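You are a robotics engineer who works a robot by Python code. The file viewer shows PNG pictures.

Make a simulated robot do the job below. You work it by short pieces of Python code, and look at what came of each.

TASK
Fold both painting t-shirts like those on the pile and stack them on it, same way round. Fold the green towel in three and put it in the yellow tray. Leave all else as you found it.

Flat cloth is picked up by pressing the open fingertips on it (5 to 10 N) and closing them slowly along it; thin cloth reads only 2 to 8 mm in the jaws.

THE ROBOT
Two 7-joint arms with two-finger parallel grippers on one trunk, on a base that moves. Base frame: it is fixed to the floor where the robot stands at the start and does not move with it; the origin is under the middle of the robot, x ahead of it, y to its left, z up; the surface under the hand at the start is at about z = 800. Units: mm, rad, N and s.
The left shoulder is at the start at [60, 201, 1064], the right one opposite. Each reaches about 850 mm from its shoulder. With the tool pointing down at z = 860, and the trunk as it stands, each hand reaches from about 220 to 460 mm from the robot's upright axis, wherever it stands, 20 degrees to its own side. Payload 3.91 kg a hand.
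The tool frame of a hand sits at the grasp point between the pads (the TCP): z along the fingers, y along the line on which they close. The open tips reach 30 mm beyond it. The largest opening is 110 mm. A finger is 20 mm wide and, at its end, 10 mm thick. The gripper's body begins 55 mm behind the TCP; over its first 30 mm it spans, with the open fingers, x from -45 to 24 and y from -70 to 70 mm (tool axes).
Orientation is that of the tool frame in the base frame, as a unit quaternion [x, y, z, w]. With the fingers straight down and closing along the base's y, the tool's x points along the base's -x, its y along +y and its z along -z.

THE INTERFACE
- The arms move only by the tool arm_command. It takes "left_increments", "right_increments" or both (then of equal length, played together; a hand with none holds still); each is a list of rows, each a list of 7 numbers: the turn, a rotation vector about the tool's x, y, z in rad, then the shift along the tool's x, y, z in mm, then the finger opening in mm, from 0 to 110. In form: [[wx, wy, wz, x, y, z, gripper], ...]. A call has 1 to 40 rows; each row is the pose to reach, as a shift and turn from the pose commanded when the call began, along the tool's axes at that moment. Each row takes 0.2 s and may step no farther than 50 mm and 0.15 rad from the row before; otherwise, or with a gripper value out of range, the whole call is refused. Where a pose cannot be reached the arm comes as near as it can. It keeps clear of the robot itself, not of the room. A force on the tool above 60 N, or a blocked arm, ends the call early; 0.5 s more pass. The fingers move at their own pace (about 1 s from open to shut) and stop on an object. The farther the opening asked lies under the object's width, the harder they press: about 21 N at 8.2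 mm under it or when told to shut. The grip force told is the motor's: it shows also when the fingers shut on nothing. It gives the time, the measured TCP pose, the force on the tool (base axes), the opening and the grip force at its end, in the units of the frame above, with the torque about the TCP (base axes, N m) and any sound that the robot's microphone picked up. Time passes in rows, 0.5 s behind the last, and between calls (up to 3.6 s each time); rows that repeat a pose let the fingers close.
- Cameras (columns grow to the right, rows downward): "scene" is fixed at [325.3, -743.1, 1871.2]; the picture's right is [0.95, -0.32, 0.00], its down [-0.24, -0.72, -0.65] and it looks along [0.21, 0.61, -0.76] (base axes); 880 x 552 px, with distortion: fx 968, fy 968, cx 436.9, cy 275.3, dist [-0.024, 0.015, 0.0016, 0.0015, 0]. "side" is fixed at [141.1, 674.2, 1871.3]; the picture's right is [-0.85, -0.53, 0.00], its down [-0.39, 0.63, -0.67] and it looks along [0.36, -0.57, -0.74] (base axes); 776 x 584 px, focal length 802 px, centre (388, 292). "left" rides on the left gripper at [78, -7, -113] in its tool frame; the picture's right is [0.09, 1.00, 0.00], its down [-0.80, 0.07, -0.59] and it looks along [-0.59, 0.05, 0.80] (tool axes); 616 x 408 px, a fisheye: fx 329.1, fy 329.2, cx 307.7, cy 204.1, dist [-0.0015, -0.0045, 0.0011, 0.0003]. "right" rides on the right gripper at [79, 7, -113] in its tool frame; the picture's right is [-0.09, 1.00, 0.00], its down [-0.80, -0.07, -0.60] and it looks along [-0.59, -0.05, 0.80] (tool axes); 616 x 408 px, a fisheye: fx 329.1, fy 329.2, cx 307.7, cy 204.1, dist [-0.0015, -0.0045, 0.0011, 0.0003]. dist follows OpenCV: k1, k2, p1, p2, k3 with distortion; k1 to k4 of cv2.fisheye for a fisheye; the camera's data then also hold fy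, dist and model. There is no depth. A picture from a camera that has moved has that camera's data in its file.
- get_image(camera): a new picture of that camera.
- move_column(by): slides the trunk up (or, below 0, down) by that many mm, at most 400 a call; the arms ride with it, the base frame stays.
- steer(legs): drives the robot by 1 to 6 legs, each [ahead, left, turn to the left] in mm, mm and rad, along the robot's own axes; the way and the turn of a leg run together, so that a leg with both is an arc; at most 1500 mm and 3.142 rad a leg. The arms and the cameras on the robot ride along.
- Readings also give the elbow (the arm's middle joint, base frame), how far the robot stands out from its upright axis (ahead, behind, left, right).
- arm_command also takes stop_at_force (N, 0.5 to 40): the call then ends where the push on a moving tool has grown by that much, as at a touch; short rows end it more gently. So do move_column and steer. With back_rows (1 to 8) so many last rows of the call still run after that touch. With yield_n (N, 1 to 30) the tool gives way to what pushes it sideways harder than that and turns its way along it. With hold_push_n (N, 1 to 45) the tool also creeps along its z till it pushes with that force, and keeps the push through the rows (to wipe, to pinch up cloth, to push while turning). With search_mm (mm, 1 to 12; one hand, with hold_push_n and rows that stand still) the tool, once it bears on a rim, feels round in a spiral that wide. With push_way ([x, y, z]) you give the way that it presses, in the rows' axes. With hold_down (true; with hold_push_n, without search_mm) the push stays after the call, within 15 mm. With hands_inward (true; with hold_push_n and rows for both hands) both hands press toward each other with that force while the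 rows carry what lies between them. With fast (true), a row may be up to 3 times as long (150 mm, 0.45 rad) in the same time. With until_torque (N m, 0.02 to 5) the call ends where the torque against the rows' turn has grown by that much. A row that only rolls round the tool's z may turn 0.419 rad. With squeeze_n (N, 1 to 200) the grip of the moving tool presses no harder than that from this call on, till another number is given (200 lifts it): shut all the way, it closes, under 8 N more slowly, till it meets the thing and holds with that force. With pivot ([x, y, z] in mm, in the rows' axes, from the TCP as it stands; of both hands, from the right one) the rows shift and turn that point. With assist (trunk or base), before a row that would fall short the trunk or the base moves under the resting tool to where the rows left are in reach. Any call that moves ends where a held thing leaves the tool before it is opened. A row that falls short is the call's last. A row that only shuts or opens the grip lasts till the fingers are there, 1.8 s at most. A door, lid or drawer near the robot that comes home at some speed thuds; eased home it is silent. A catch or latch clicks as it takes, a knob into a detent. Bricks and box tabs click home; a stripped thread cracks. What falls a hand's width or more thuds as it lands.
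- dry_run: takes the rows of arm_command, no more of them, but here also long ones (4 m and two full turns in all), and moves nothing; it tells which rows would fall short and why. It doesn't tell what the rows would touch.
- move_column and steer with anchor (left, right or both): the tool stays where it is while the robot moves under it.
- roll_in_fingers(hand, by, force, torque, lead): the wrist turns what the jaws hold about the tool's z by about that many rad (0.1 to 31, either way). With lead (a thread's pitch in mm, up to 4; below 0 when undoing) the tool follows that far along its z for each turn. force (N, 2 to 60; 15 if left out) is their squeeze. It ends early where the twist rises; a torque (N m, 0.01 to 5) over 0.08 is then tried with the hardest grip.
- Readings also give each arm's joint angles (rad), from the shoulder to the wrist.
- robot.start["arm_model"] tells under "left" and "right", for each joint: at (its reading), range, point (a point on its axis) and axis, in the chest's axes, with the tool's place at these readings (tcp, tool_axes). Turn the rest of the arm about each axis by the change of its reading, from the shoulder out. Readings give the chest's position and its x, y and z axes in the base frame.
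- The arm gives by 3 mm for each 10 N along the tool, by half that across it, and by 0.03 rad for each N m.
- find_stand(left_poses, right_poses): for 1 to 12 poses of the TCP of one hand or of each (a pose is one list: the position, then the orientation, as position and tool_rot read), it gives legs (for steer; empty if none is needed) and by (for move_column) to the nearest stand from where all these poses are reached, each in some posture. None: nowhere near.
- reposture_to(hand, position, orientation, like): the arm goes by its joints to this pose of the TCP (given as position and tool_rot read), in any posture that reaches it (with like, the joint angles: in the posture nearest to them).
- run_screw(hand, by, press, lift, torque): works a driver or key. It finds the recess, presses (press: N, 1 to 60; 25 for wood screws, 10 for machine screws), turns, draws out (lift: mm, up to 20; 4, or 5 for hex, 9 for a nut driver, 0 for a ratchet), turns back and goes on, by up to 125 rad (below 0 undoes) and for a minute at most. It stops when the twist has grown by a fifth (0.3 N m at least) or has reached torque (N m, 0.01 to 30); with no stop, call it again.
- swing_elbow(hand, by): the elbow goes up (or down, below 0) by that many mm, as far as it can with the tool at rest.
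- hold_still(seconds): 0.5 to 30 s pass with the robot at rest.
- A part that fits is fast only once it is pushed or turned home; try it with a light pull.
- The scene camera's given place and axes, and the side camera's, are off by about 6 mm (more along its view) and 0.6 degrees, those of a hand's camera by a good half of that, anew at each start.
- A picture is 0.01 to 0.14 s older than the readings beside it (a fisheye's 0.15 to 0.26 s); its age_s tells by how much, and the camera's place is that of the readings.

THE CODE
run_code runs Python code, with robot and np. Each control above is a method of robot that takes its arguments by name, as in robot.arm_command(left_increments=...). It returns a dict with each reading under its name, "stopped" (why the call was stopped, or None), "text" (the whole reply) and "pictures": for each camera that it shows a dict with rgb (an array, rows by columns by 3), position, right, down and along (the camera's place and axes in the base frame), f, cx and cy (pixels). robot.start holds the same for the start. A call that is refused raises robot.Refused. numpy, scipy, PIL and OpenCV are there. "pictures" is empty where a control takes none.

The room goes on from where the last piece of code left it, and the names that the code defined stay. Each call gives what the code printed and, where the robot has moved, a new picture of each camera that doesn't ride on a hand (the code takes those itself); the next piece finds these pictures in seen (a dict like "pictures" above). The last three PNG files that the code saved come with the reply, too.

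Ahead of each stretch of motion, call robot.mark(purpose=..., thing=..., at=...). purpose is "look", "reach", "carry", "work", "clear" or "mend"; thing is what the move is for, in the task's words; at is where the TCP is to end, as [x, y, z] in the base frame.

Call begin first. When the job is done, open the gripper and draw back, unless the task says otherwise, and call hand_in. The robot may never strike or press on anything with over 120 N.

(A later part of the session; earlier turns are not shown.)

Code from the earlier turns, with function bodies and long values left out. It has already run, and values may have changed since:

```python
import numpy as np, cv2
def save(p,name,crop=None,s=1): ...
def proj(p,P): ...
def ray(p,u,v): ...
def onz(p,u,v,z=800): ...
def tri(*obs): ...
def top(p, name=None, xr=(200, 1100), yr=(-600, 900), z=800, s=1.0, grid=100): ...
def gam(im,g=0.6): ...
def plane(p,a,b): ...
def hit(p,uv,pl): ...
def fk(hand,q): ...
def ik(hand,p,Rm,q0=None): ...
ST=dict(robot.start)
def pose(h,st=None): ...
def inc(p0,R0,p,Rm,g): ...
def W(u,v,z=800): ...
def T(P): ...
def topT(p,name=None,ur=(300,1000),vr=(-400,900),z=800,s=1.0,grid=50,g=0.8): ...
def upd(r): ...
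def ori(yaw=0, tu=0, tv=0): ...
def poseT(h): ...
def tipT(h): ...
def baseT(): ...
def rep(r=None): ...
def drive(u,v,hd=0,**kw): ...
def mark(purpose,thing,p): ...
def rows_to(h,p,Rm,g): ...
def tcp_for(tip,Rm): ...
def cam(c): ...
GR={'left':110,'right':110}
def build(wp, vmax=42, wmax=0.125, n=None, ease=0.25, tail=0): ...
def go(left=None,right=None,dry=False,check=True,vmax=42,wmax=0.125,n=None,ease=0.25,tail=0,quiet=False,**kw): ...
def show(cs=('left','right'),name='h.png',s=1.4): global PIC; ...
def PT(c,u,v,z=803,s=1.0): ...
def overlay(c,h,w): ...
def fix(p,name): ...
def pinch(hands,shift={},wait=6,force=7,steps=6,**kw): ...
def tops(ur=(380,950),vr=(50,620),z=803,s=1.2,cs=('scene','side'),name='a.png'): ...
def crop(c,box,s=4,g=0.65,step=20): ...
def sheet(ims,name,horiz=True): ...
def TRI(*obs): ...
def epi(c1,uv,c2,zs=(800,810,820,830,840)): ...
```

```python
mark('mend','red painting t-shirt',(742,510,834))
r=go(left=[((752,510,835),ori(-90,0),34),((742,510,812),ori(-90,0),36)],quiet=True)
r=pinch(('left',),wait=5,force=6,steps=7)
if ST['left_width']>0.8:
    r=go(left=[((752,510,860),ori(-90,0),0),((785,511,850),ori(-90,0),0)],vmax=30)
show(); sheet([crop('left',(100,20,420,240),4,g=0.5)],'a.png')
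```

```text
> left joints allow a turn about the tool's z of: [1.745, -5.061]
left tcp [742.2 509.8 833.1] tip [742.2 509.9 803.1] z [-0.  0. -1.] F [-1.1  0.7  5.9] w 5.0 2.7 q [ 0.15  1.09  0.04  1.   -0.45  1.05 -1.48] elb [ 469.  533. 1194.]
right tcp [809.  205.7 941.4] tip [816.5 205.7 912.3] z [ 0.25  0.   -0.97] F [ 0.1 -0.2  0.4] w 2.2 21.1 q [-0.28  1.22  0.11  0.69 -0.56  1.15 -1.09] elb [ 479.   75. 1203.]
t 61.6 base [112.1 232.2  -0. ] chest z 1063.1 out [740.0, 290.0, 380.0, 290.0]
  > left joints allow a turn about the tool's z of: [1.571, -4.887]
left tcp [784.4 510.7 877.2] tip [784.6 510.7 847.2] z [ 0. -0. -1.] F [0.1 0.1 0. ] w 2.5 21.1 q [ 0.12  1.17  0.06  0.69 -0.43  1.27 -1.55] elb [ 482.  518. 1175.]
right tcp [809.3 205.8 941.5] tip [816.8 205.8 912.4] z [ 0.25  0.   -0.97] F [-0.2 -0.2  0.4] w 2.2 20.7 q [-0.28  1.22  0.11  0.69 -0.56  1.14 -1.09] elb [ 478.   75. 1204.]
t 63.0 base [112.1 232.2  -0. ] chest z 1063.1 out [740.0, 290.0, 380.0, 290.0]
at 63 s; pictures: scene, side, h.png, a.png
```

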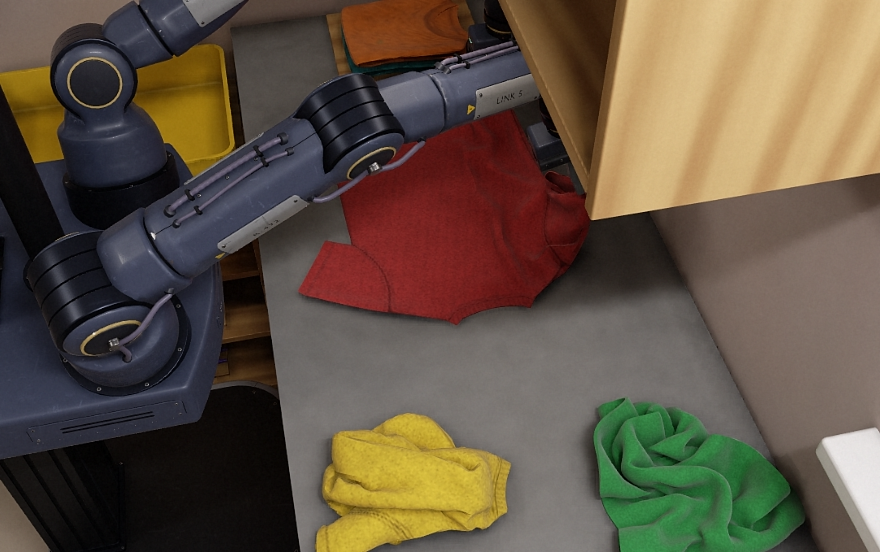

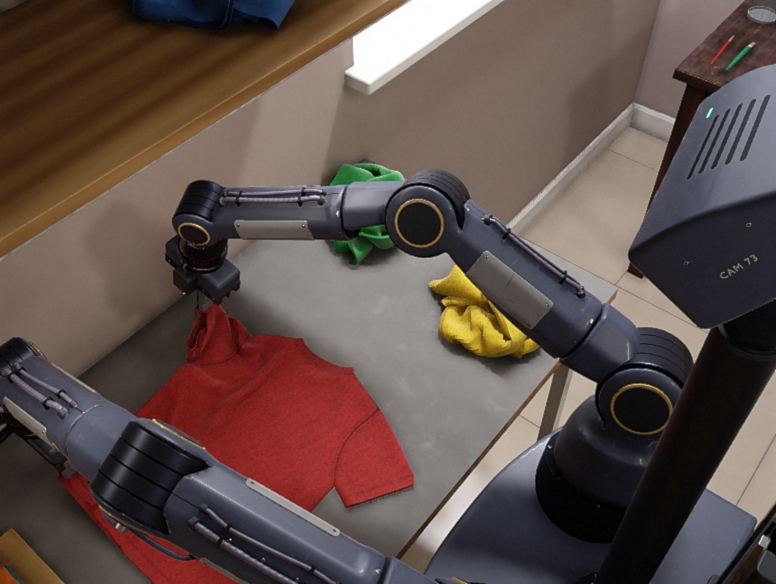

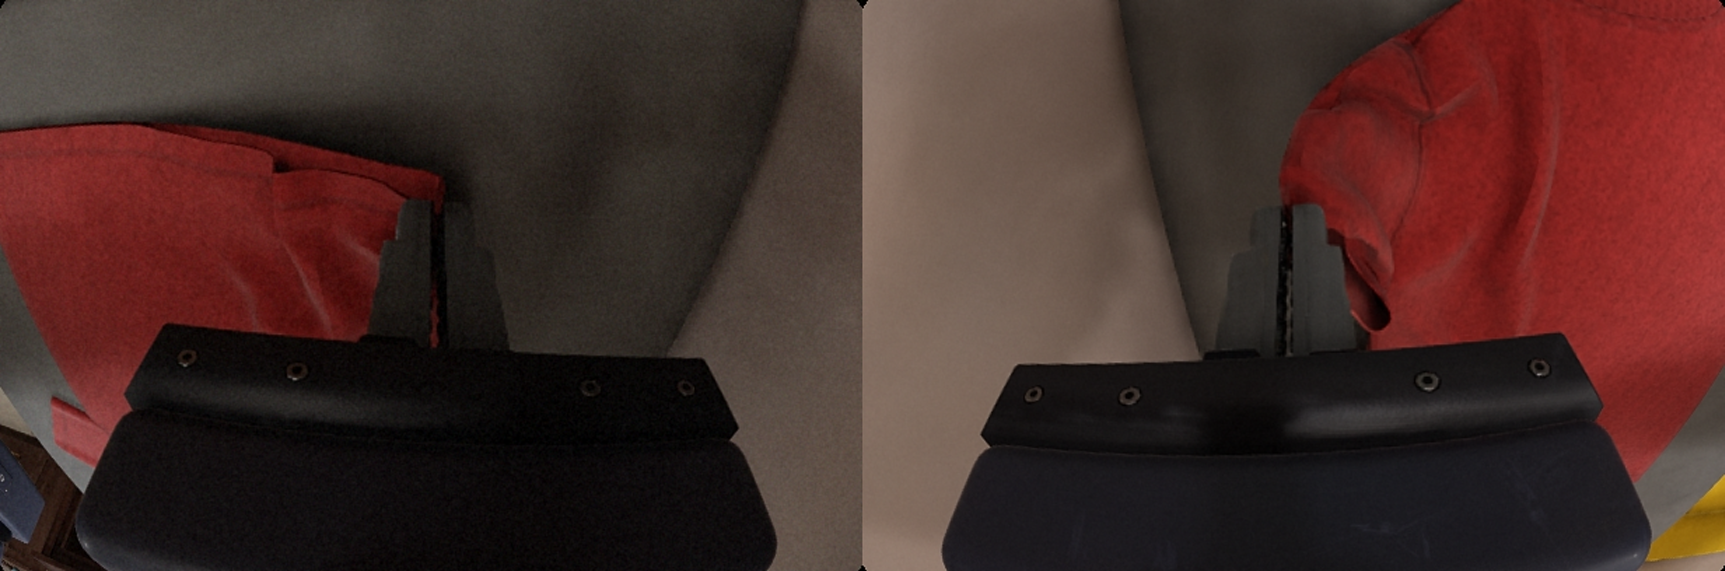

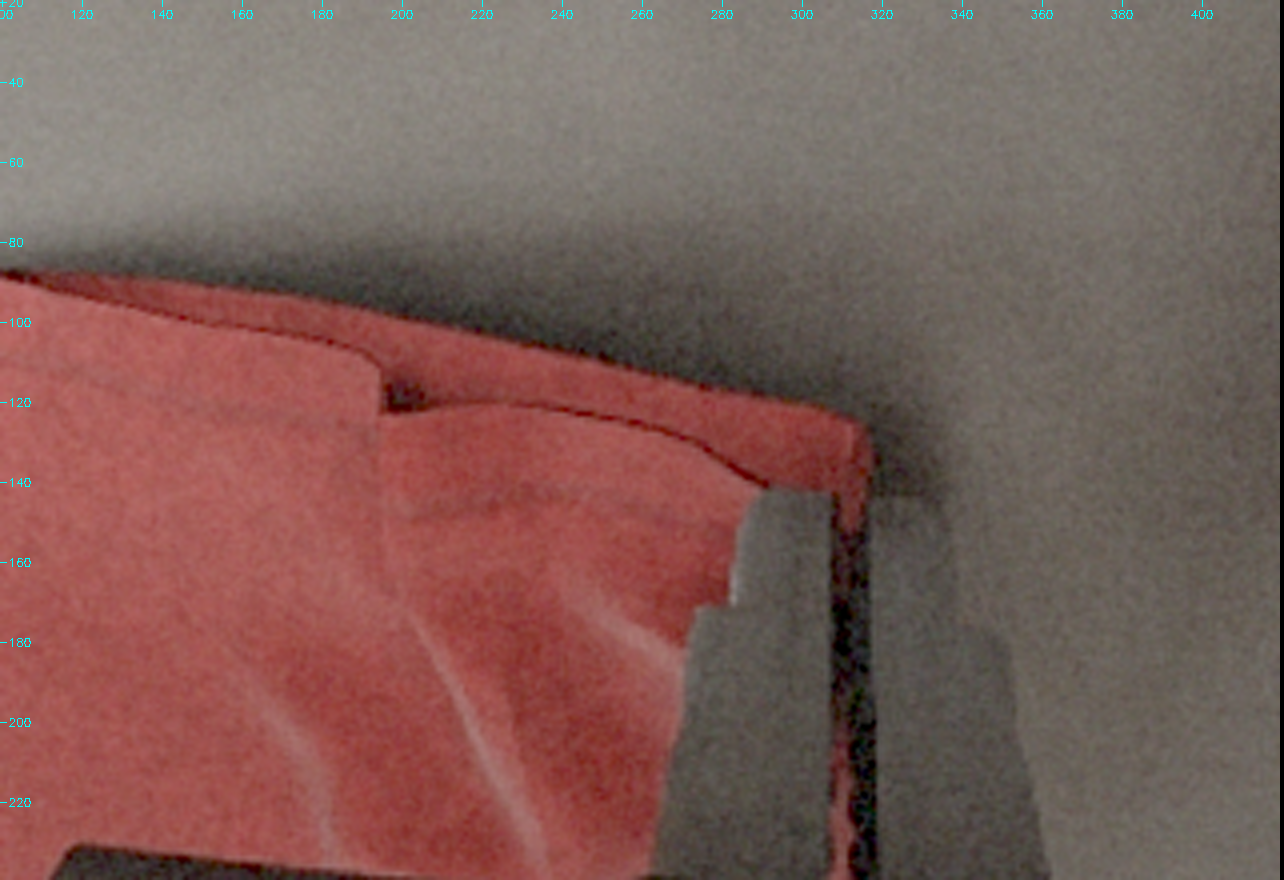

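```python
mark('work','red painting t-shirt',(690,511,845))
r=go(left=[((768,511,840),ori(-90,12),0),((742,512,838),ori(-90,24),0),((722,512,832),ori(-90,33),0),((708,512,822),ori(-90,38),0)],
     right=[((780,207,925),ori(90,18),0),((715,208,925),ori(90,24),0),((648,210,885),ori(90,30),0),((606,211,828),ori(90,34),0)],vmax=30)
show(); tops(); save(gam(PIC['scene']['rgb'],0.7),'b.png',(380,90,580,335),4)
```

```text
> left joints allow a turn about the tool's z of: [2.618, -6.283]
  > right joints allow a turn about the tool's z of: [5.585, -1.396]
left tcp [690.1 512.7 846.5] tip [708.5 512.8 822.8] z [ 0.61  0.   -0.79] F [-0.   0.2 -0.1] w 2.5 21.0 q [-0.13  0.84 -0.47  1.82 -0.57 -0.21 -1.16] elb [ 422.  484. 1287.]
right tcp [588.6 210.7 854. ] tip [605.2 210.8 829. ] z [ 0.55  0.   -0.83] F [ 0.1 -0.4  0.7] w 2.2 20.6 q [-1.18  1.21 -0.88  2.01 -0.98 -0.19  0.16] elb [ 295.  267. 1275.]
t 66.1 base [112.  232.2  -0. ] chest z 1063.1 out [600.0, 290.0, 380.0, 300.0]
at 66 s; pictures: scene, side, h.png, a.png, b.png
```

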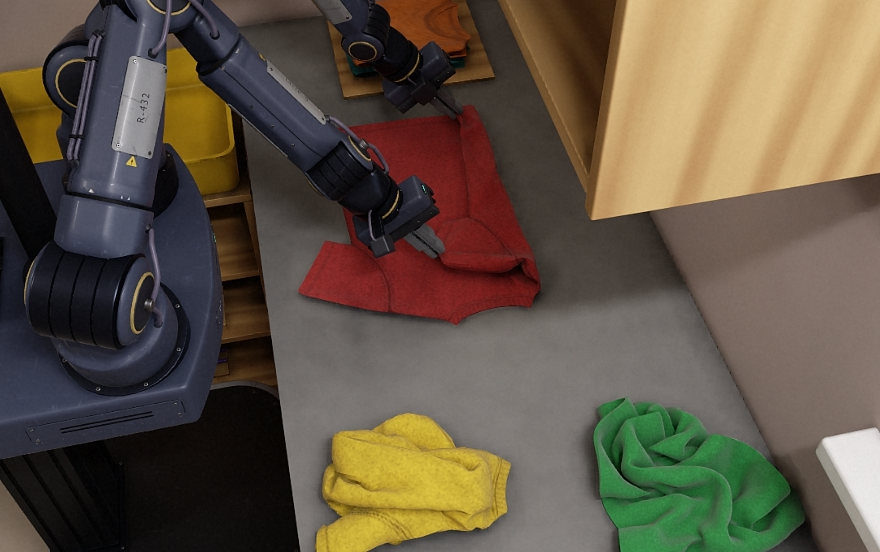

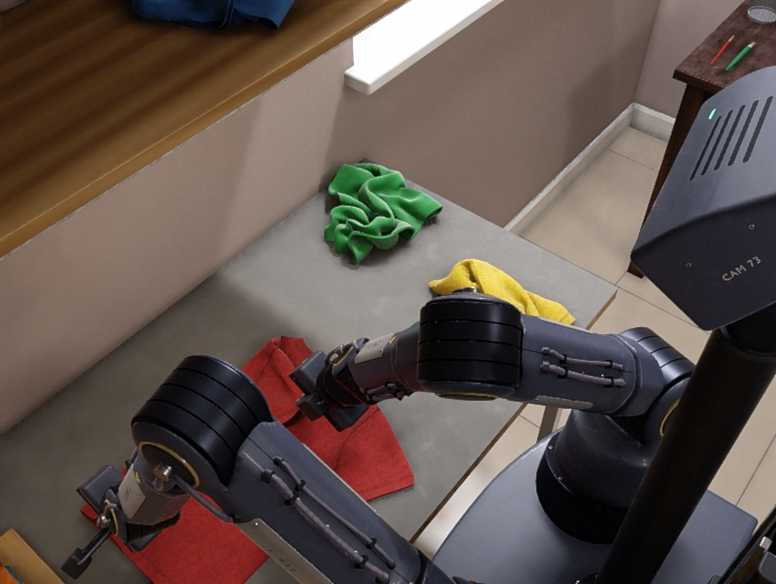

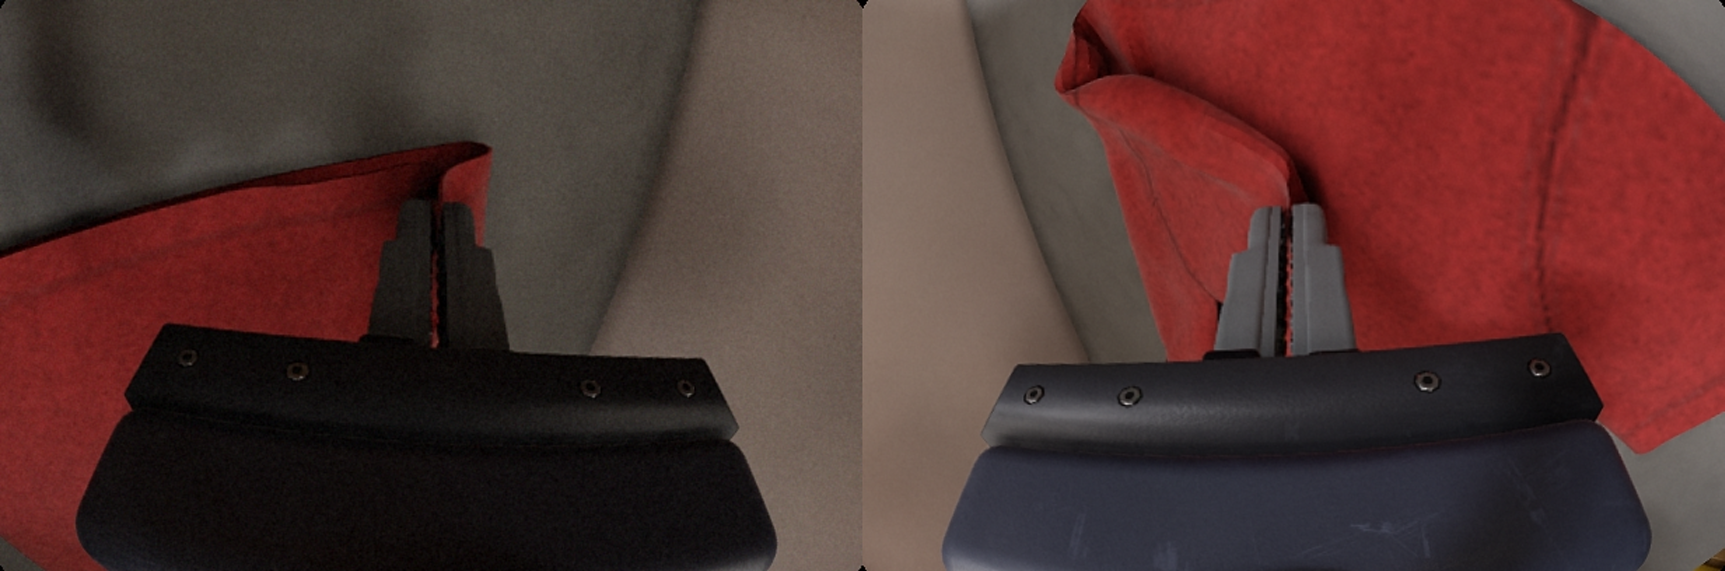

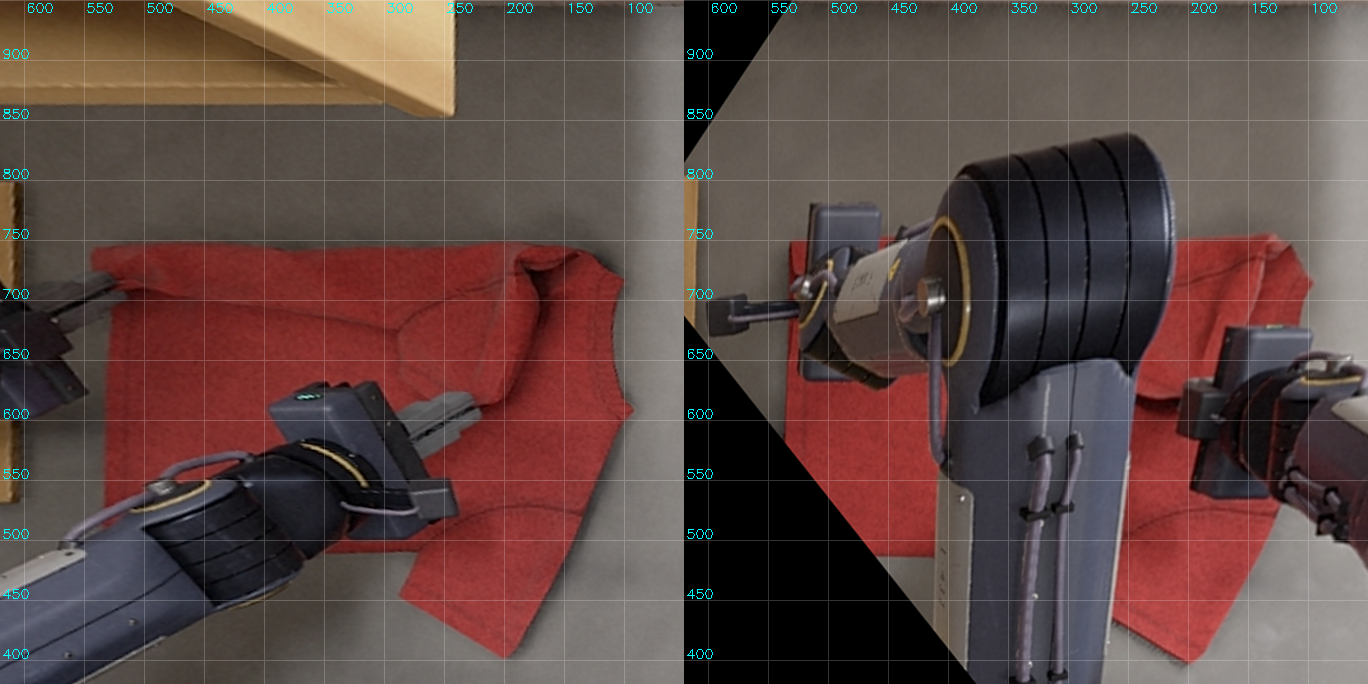

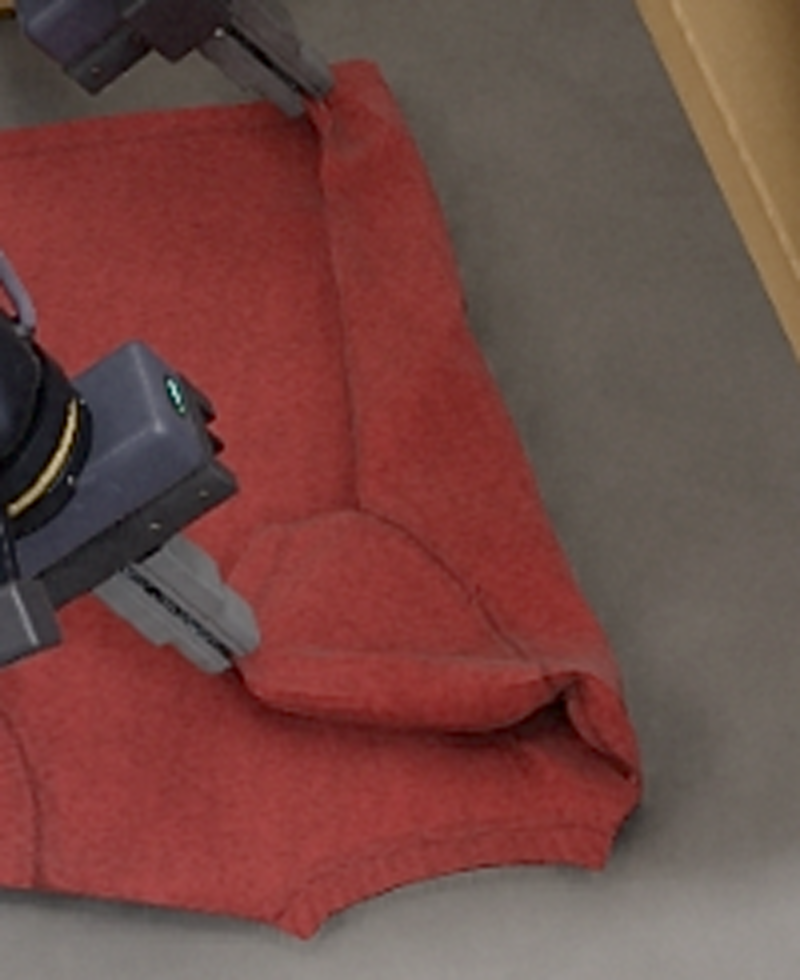

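```python
mark('clear','red painting t-shirt',(560,511,880))
r=go(left=[((704,512,818),ori(-90,38),0),((703,512,819),ori(-90,38),14),((690,512,822),ori(-90,38),20),((660,512,845),ori(-90,30),26)],
     right=[((596,208,819),ori(90,34),0),((595,208,819),ori(90,34),14),((582,208,822),ori(90,34),20),((552,208,845),ori(90,26),26)],vmax=14,quiet=True,ease=0.15)
mark('reach','red painting t-shirt',(495,510,848))
r=go(left=[((540,511,858),ori(-90,10),40),((495,510,818),ori(-90,3),40)],
     right=[((450,206,858),ori(90,8),42),((414,205,818),ori(90,3),42)])
show(); tops(); save(gam(PIC['scene']['rgb'],0.7),'b.png',(380,90,580,335),4)
```

```text
> left joints allow a turn about the tool's z of: [2.094, -5.76]
  > right joints allow a turn about the tool's z of: [5.061, -3.142]
left tcp [493.2 510.7 848.5] tip [494.6 510.5 818.5] z [ 0.05 -0.   -1.  ] F [-0.   0.3  0.2] w 39.7 0.1 q [ 0.09  0.53 -0.18  2.12 -0.6   0.43 -1.27] elb [ 345.  550. 1332.]
right tcp [412.3 204.9 848.5] tip [413.7 205.  818.5] z [ 0.05  0.   -1.  ] F [-0.3 -0.1  0.2] w 42.2 0.2 q [-0.66  0.77 -0.06  2.24 -0.76  0.39 -0.23] elb [ 360.   85. 1340.]
t 70.3 base [112.1 232.2  -0. ] chest z 1063.1 out [430.0, 290.0, 380.0, 300.0]
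at 70 s; pictures: scene, side, h.png, a.png, b.png
```

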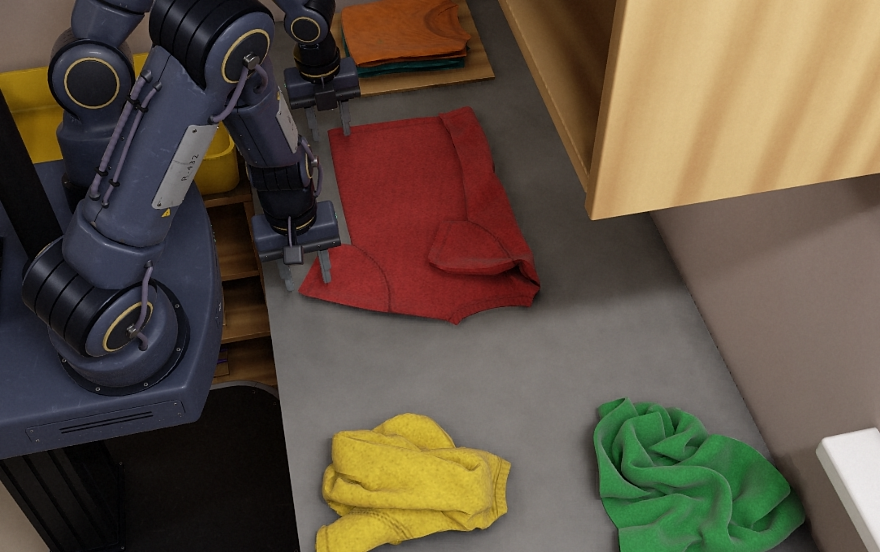

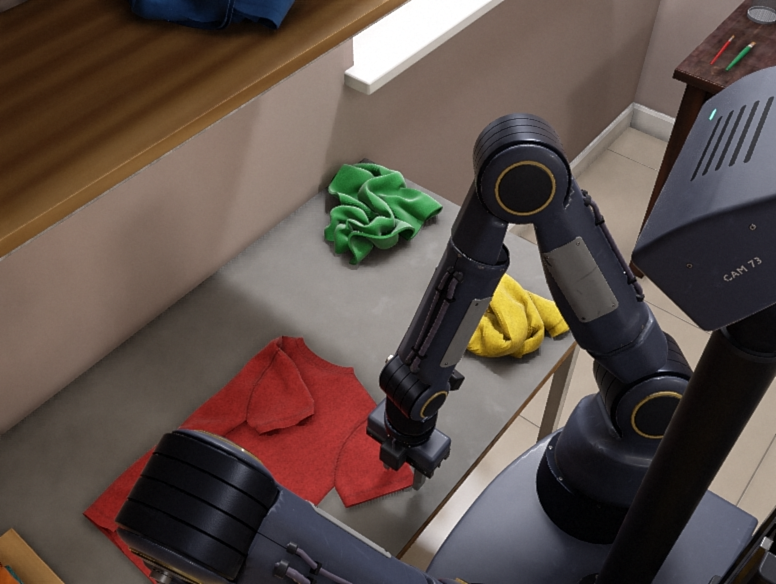

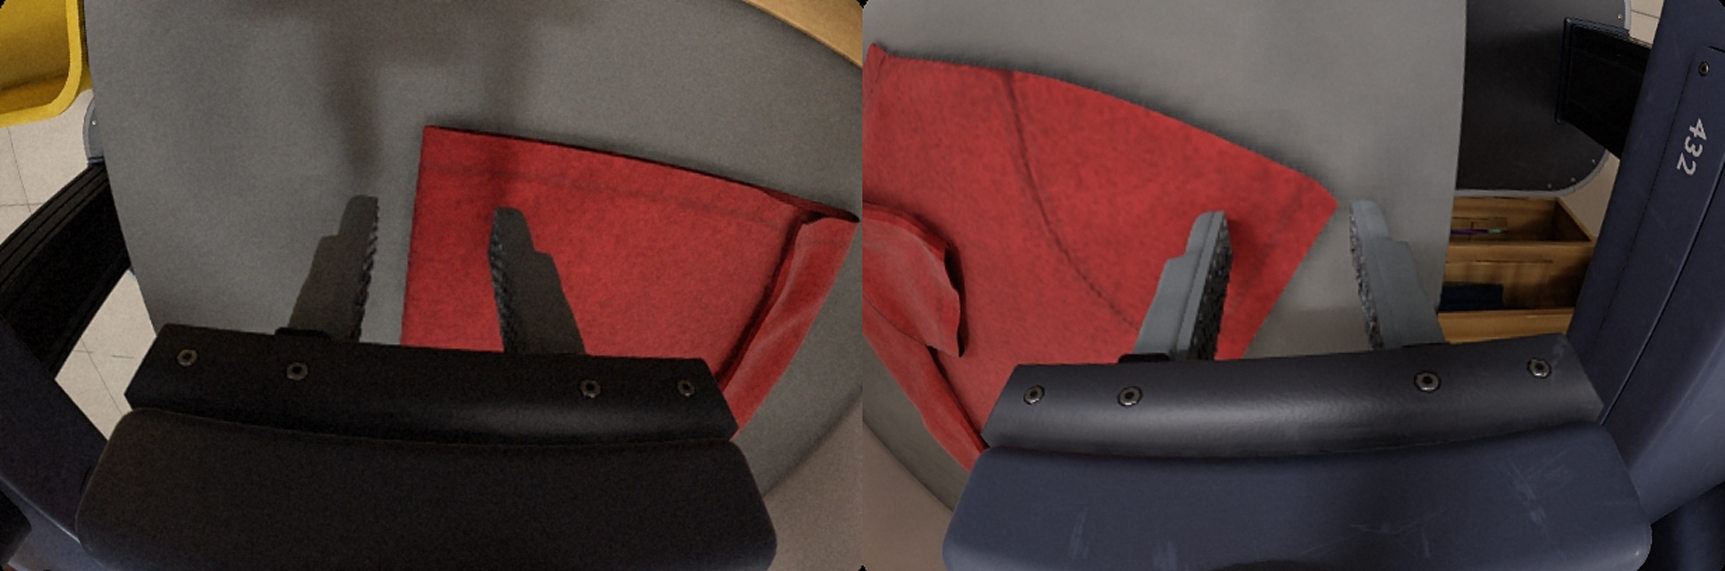

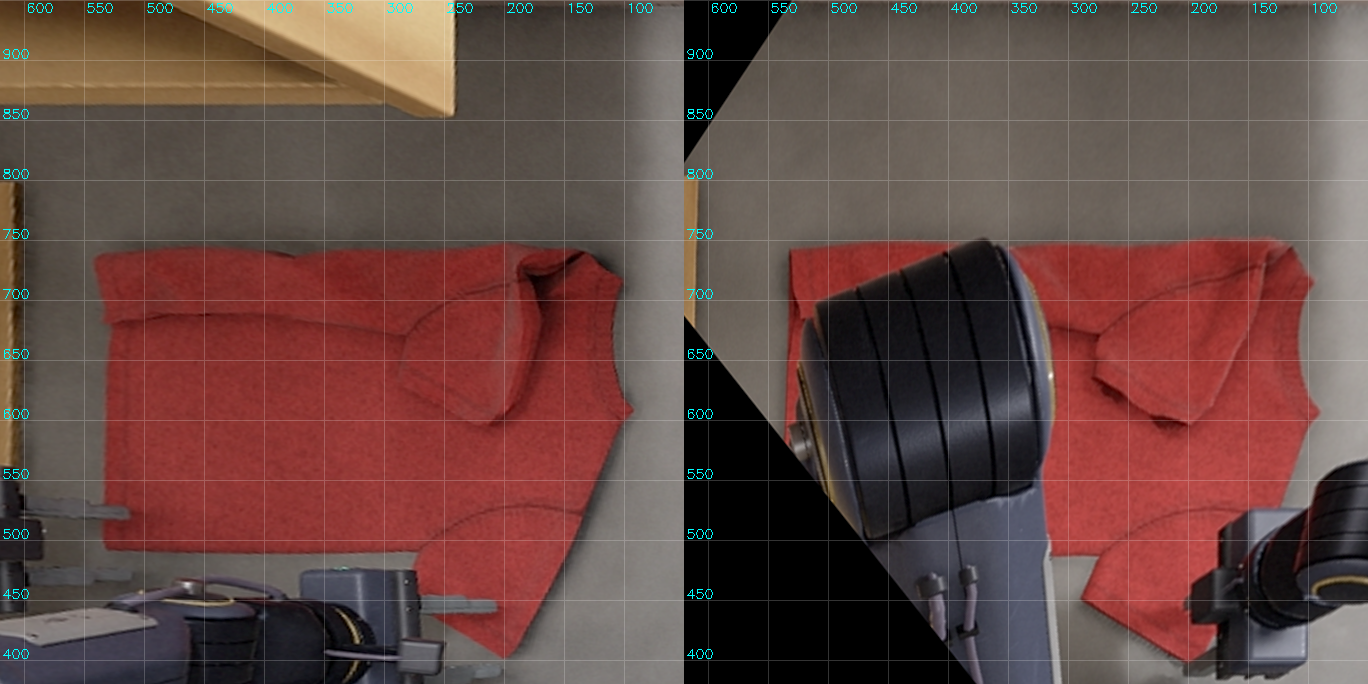

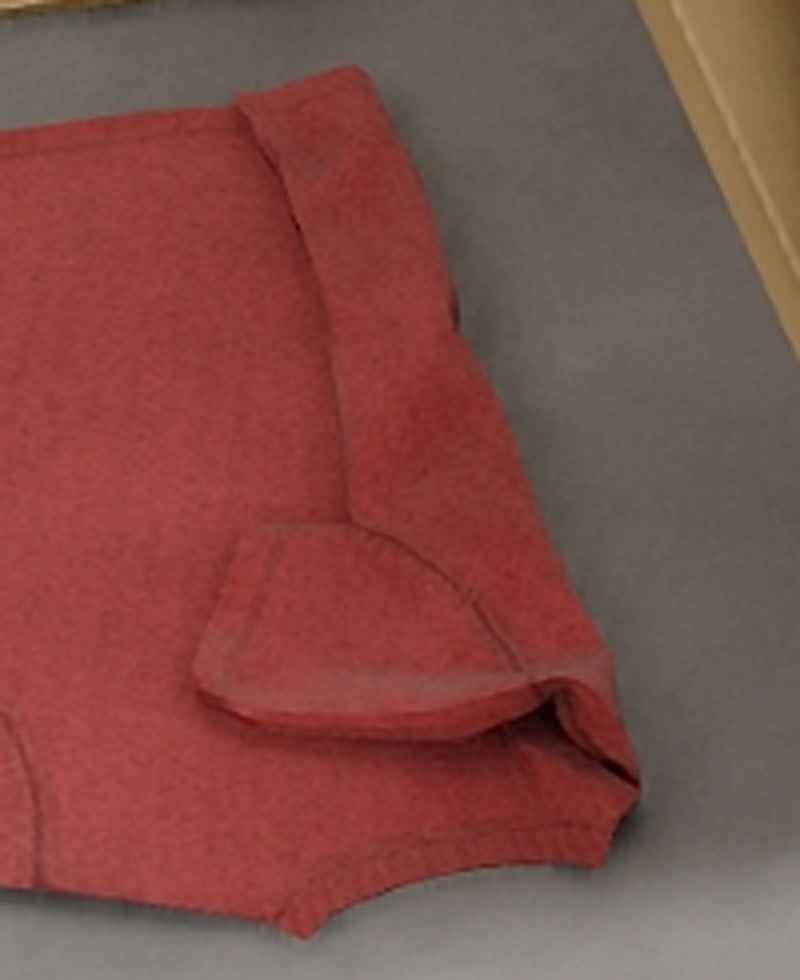

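```python
c=PT('left',425,127,802,1.4); s_=PT('left',410,230,802,1.4); t_=PT('right',476,205,802,1.4); print(c,s_,t_)
def pinch(hands,shift={},wait=5,force=7,steps=6,pre={},quiet=False,**kw):
    a={}
    for h in hands:
        g=GR[h]; p0,R0_=poseT(h); d=R0_.T@np.array(shift.get(h,(0,0,0)),float); e=R0_.T@np.array(pre.get(h,(0,0,0)),float)
        rows=[[0,0,0,*[float(x) for x in e*min(1,(k+1)/2)],g] for k in range(wait)]
        for k in range(1,steps+1):
            f=k/steps; rows.append([0,0,0,*[float(x) for x in e+d*f],float(g*(1-f))])
        rows+=[rows[-1]]*4
        a[h+'_increments']=rows
    r=upd(robot.arm_command(**a,hold_push_n=force,**kw))
    for h in hands: GR[h]=0
    if not quiet or r['stopped']: rep(r)
    return r
mark('reach','red painting t-shirt',(515,510,832))
pl_=np.array([s_[0]+10,510,0])-tipT('left'); pl_[2]=-6
pr_=np.array([t_[0]+16,t_[1]+3,0])-tipT('right'); pr_[2]=-6
r=pinch(('left','right'),{'left':(14,0,0),'right':(14,0,0)},pre={'left':pl_,'right':pr_},wait=7,force=6)
show(); sheet([crop('left',(180,60,440,240),2.7),crop('right',(180,60,440,240),2.7)],'a.png')
```

```text
[488.3 542.5 802. ] [485.3 500.1 802. ] [395.2 205.5 802. ]
  > left joints allow a turn about the tool's z of: [2.094, -5.76]
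  > right joints allow a turn about the tool's z of: [5.061, -3.142]
left tcp [507.3 510.2 831.8] tip [508.7 510.  801.8] z [ 0.05 -0.01 -1.  ] F [-3.3  1.4  6.2] w 2.5 20.9 q [ 0.1   0.61 -0.17  2.07 -0.61  0.41 -1.26] elb [ 365.  550. 1318.]
right tcp [423.7 208.3 832.1] tip [425.1 208.3 802.1] z [ 0.05  0.   -1.  ] F [-2.6  1.2  5.5] w 2.8 20.6 q [-0.64  0.84 -0.08  2.19 -0.78  0.36 -0.23] elb [ 375.   98. 1327.]
t 73.8 base [112.  232.2  -0. ] chest z 1063.1 out [450.0, 290.0, 380.0, 300.0]
at 74 s; pictures: scene, side, h.png, a.png
```

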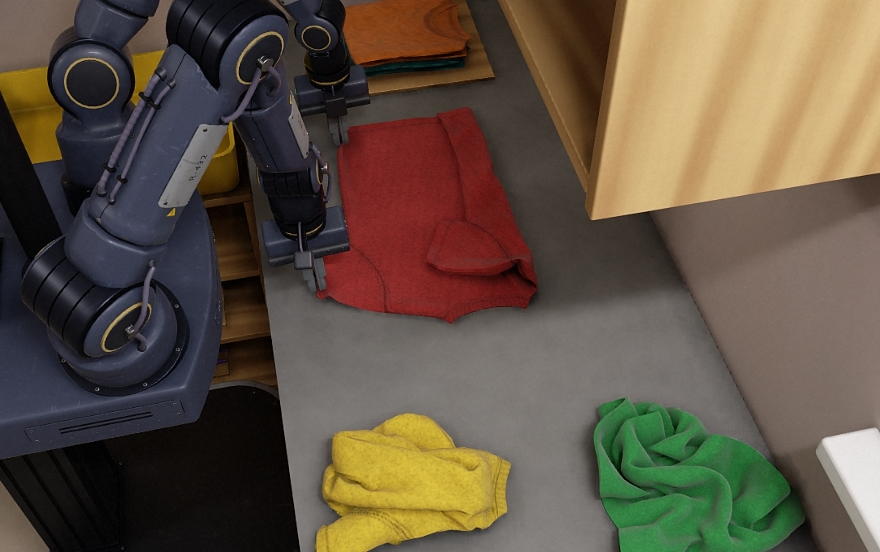

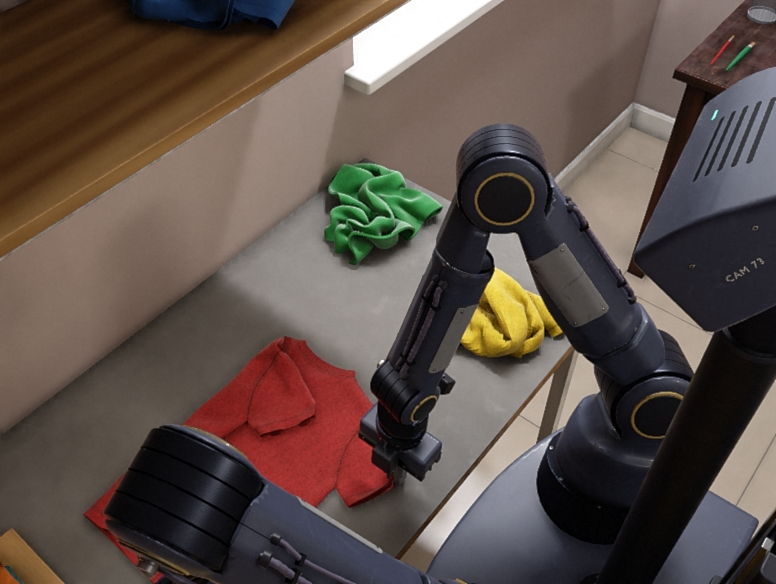

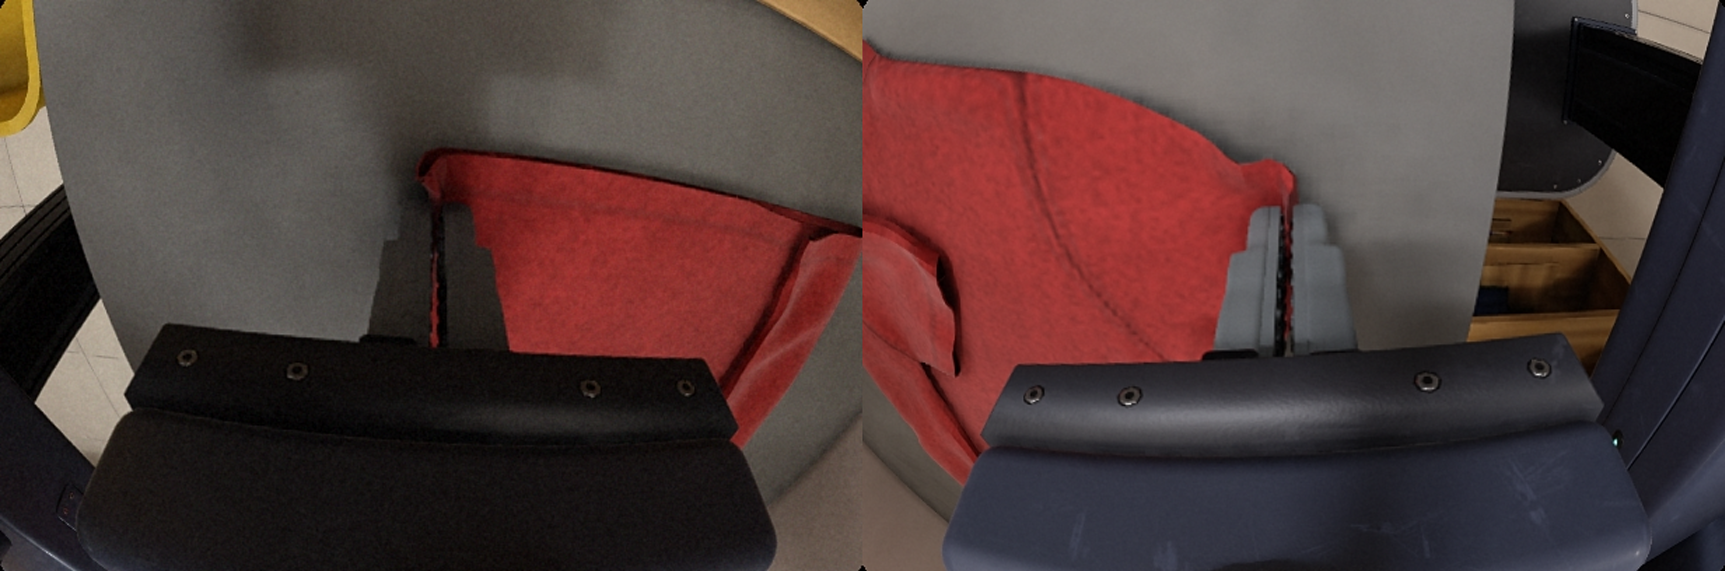

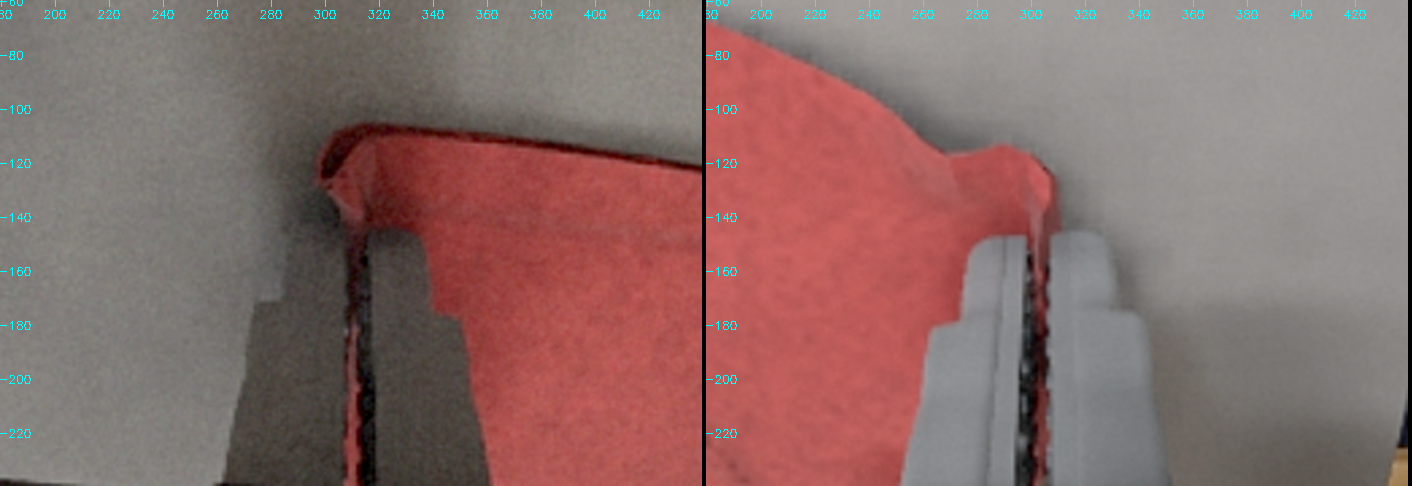

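```python
mark('work','red painting t-shirt',(628,511,842))
r=go(left=[((523,511,833),ori(-90,3),0),((560,511,850),ori(-90,-10),0),((594,512,838),ori(-90,-26),0),((607,512,822),ori(-90,-35),0)],
     right=[((466,208,892),ori(90,3),0),((563,208,930),ori(90,-6),0),((658,208,895),ori(90,-14),0),((699,208,832),ori(90,-17),0)],vmax=30)
show(); tops(); save(gam(PIC['scene']['rgb'],0.7),'b.png',(360,90,580,335),4)
```

```text
> left joints allow a turn about the tool's z of: [1.571, -5.061]
  > right joints allow a turn about the tool's z of: [4.363, -1.92]
left tcp [625.8 511.6 845. ] tip [608.6 511.6 820.4] z [-0.57  0.   -0.82] F [-0.6  0.6  0.3] w 2.5 20.1 q [ 0.13  1.14 -0.04  0.98 -0.34  1.61 -1.52] elb [ 477.  523. 1183.]
right tcp [708.9 207.4 860.8] tip [700.3 207.4 832.1] z [-0.29  0.   -0.96] F [-0.5 -0.4  0.5] w 2.8 20.8 q [-0.22  1.36  0.16  0.65 -0.4   1.52 -1.14] elb [ 497.   76. 1153.]
t 78.2 base [112.1 232.2  -0. ] chest z 1063.0 out [710.0, 290.0, 380.0, 290.0]
at 78 s; pictures: scene, side, h.png, a.png, b.png
```

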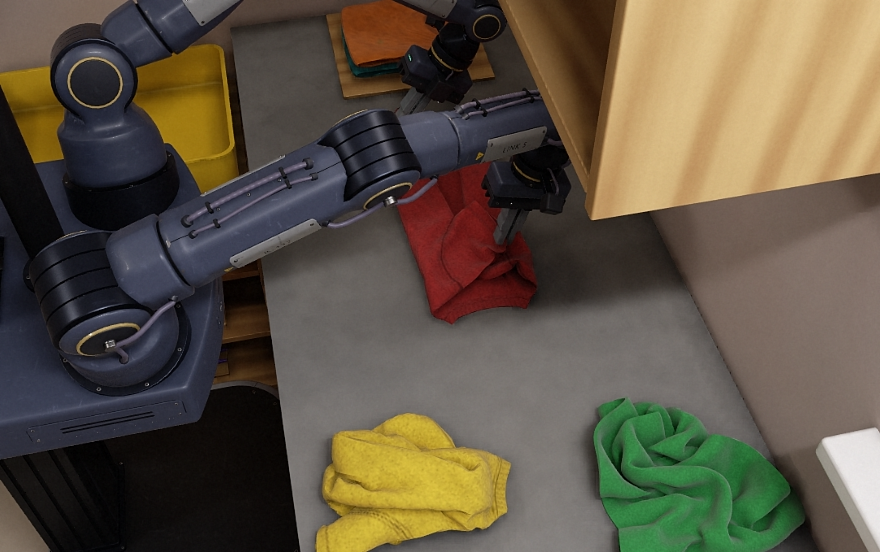

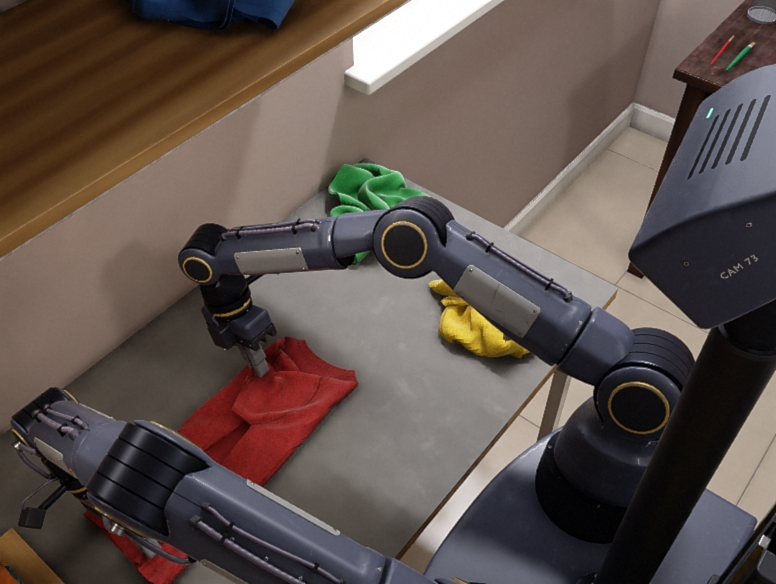

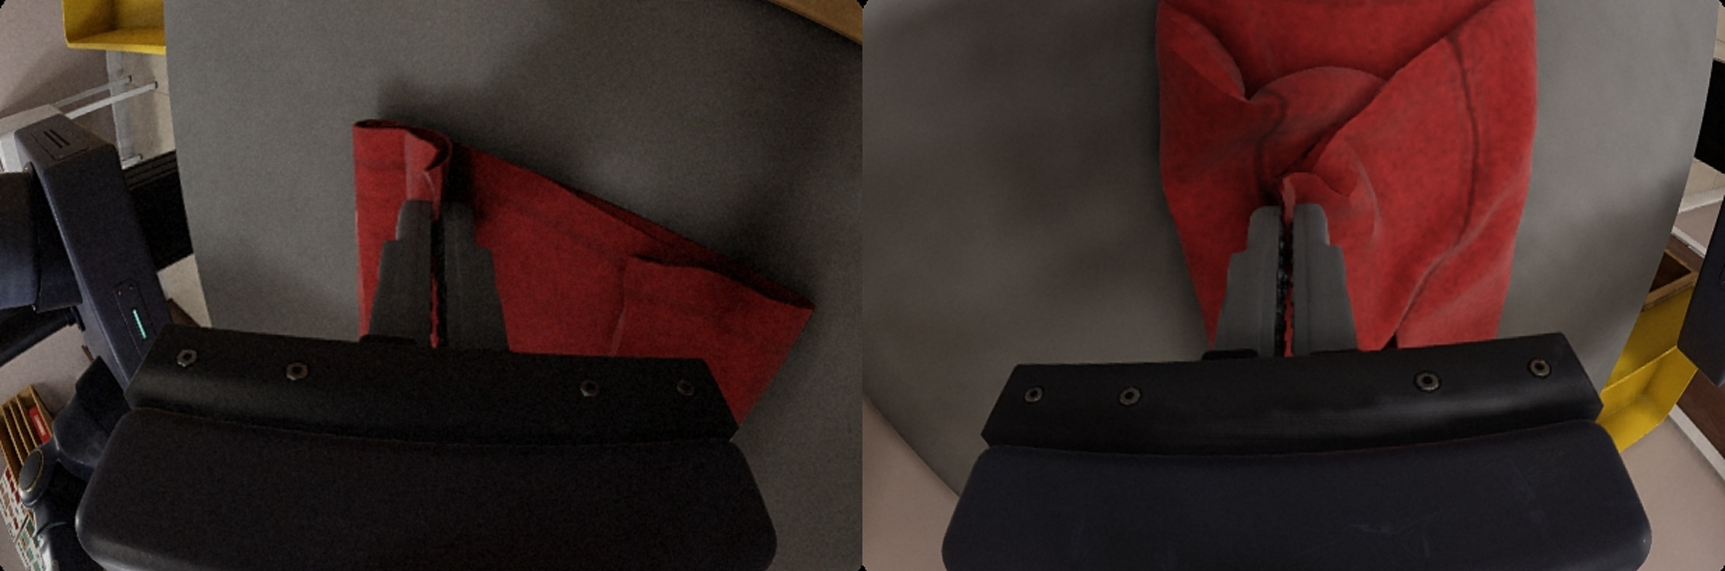

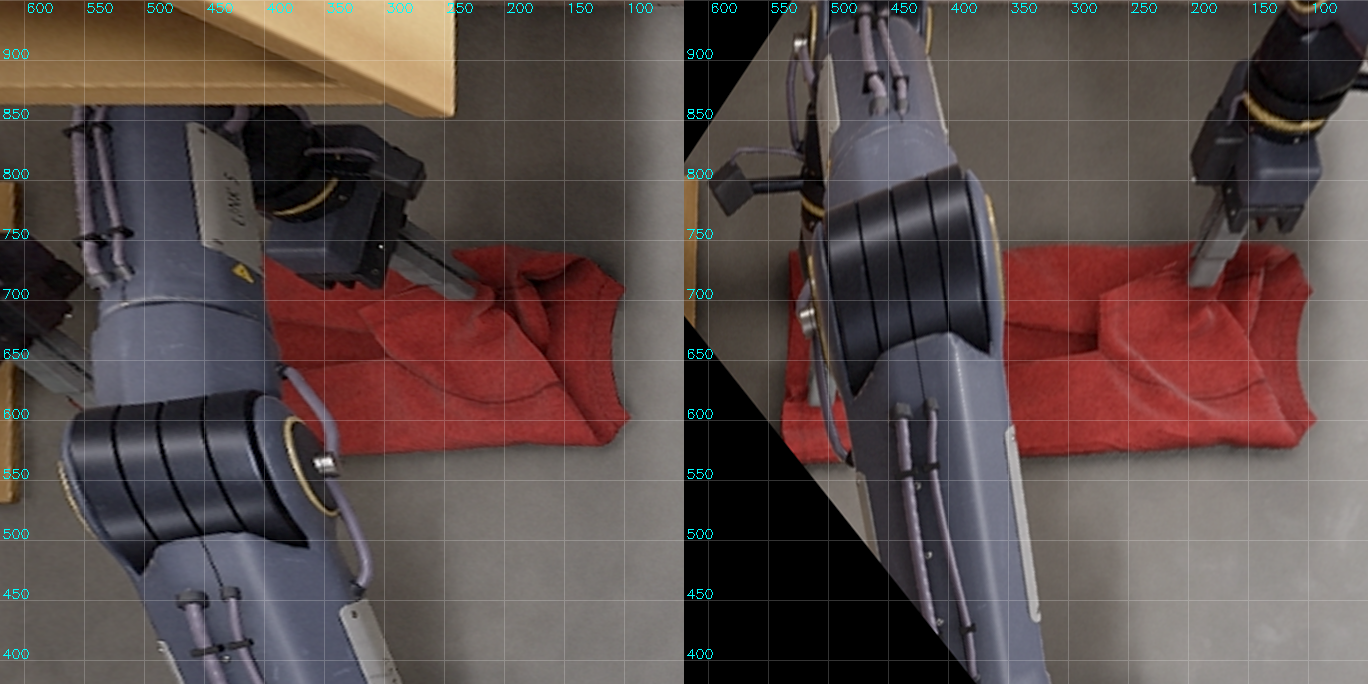

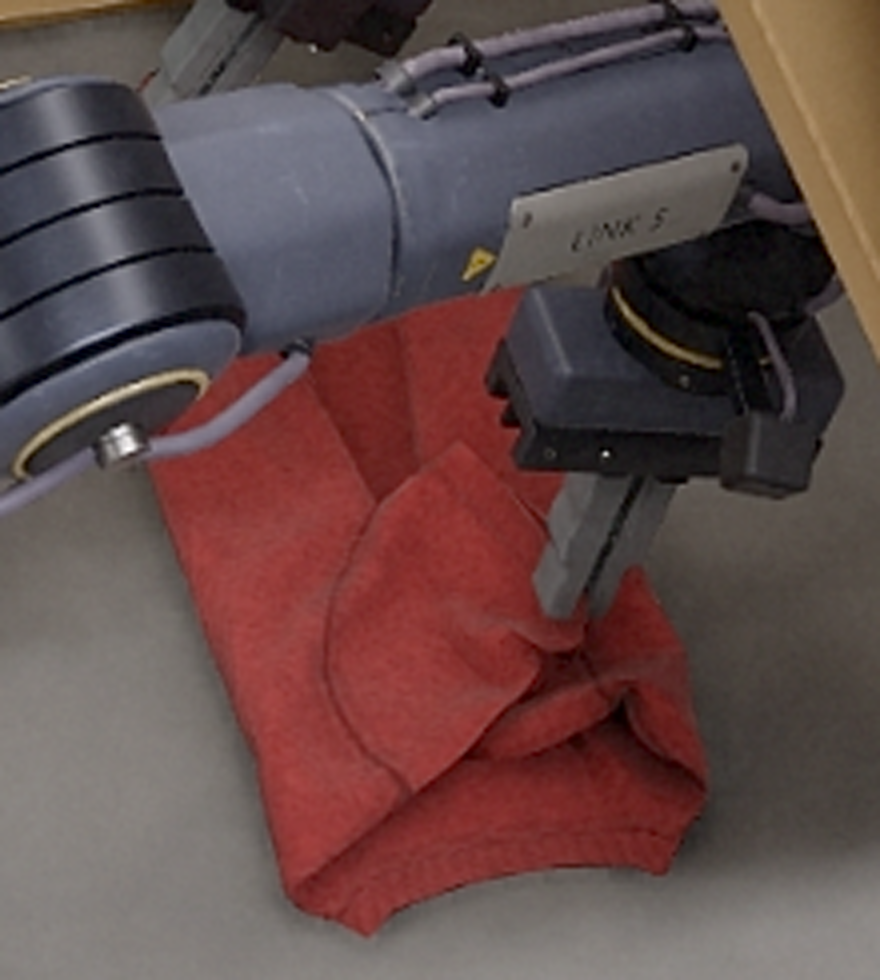

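```python
mark('clear','red painting t-shirt',(620,520,910))
r=go(left=[((609,512,817),ori(-90,-35),0),((610,512,818),ori(-90,-35),14),((623,512,822),ori(-90,-35),20),((645,513,848),ori(-90,-25),26)],
     right=[((699,208,826),ori(90,-17),0),((700,208,826),ori(90,-17),14),((709,208,832),ori(90,-16),20),((720,212,862),ori(90,-8),26)],vmax=14,quiet=True,ease=0.15)
r=go(left=[((600,530,900),ori(-50,5),50)],right=[((690,260,930),ori(90,20),50)])
show(); tops(); save(gam(PIC['scene']['rgb'],0.7),'b.png',(360,90,580,335),4)
```

```text
> left joints allow a turn about the tool's z of: [2.443, -4.887]
  > right joints allow a turn about the tool's z of: [4.712, -2.618]
left tcp [597.3 529.8 929.7] tip [599.8 529.8 899.8] z [ 0.08  0.   -1.  ] F [-0.3  0.5 -0.4] w 51.1 0.1 q [ 0.01  0.52 -0.19  1.74 -0.34  0.78 -0.82] elb [ 341.  539. 1338.]
right tcp [679.5 260.4 958.2] tip [689.7 260.4 930. ] z [ 0.34  0.   -0.94] F [ 0.1 -0.3  0.6] w 50.2 0.1 q [-0.51  0.89 -0.    1.4  -0.67  0.81 -0.66] elb [ 403.   82. 1307.]
t 82.4 base [112.1 232.2  -0. ] chest z 1063.0 out [610.0, 290.0, 380.0, 300.0]
at 82 s; pictures: scene, side, h.png, a.png, b.png
```

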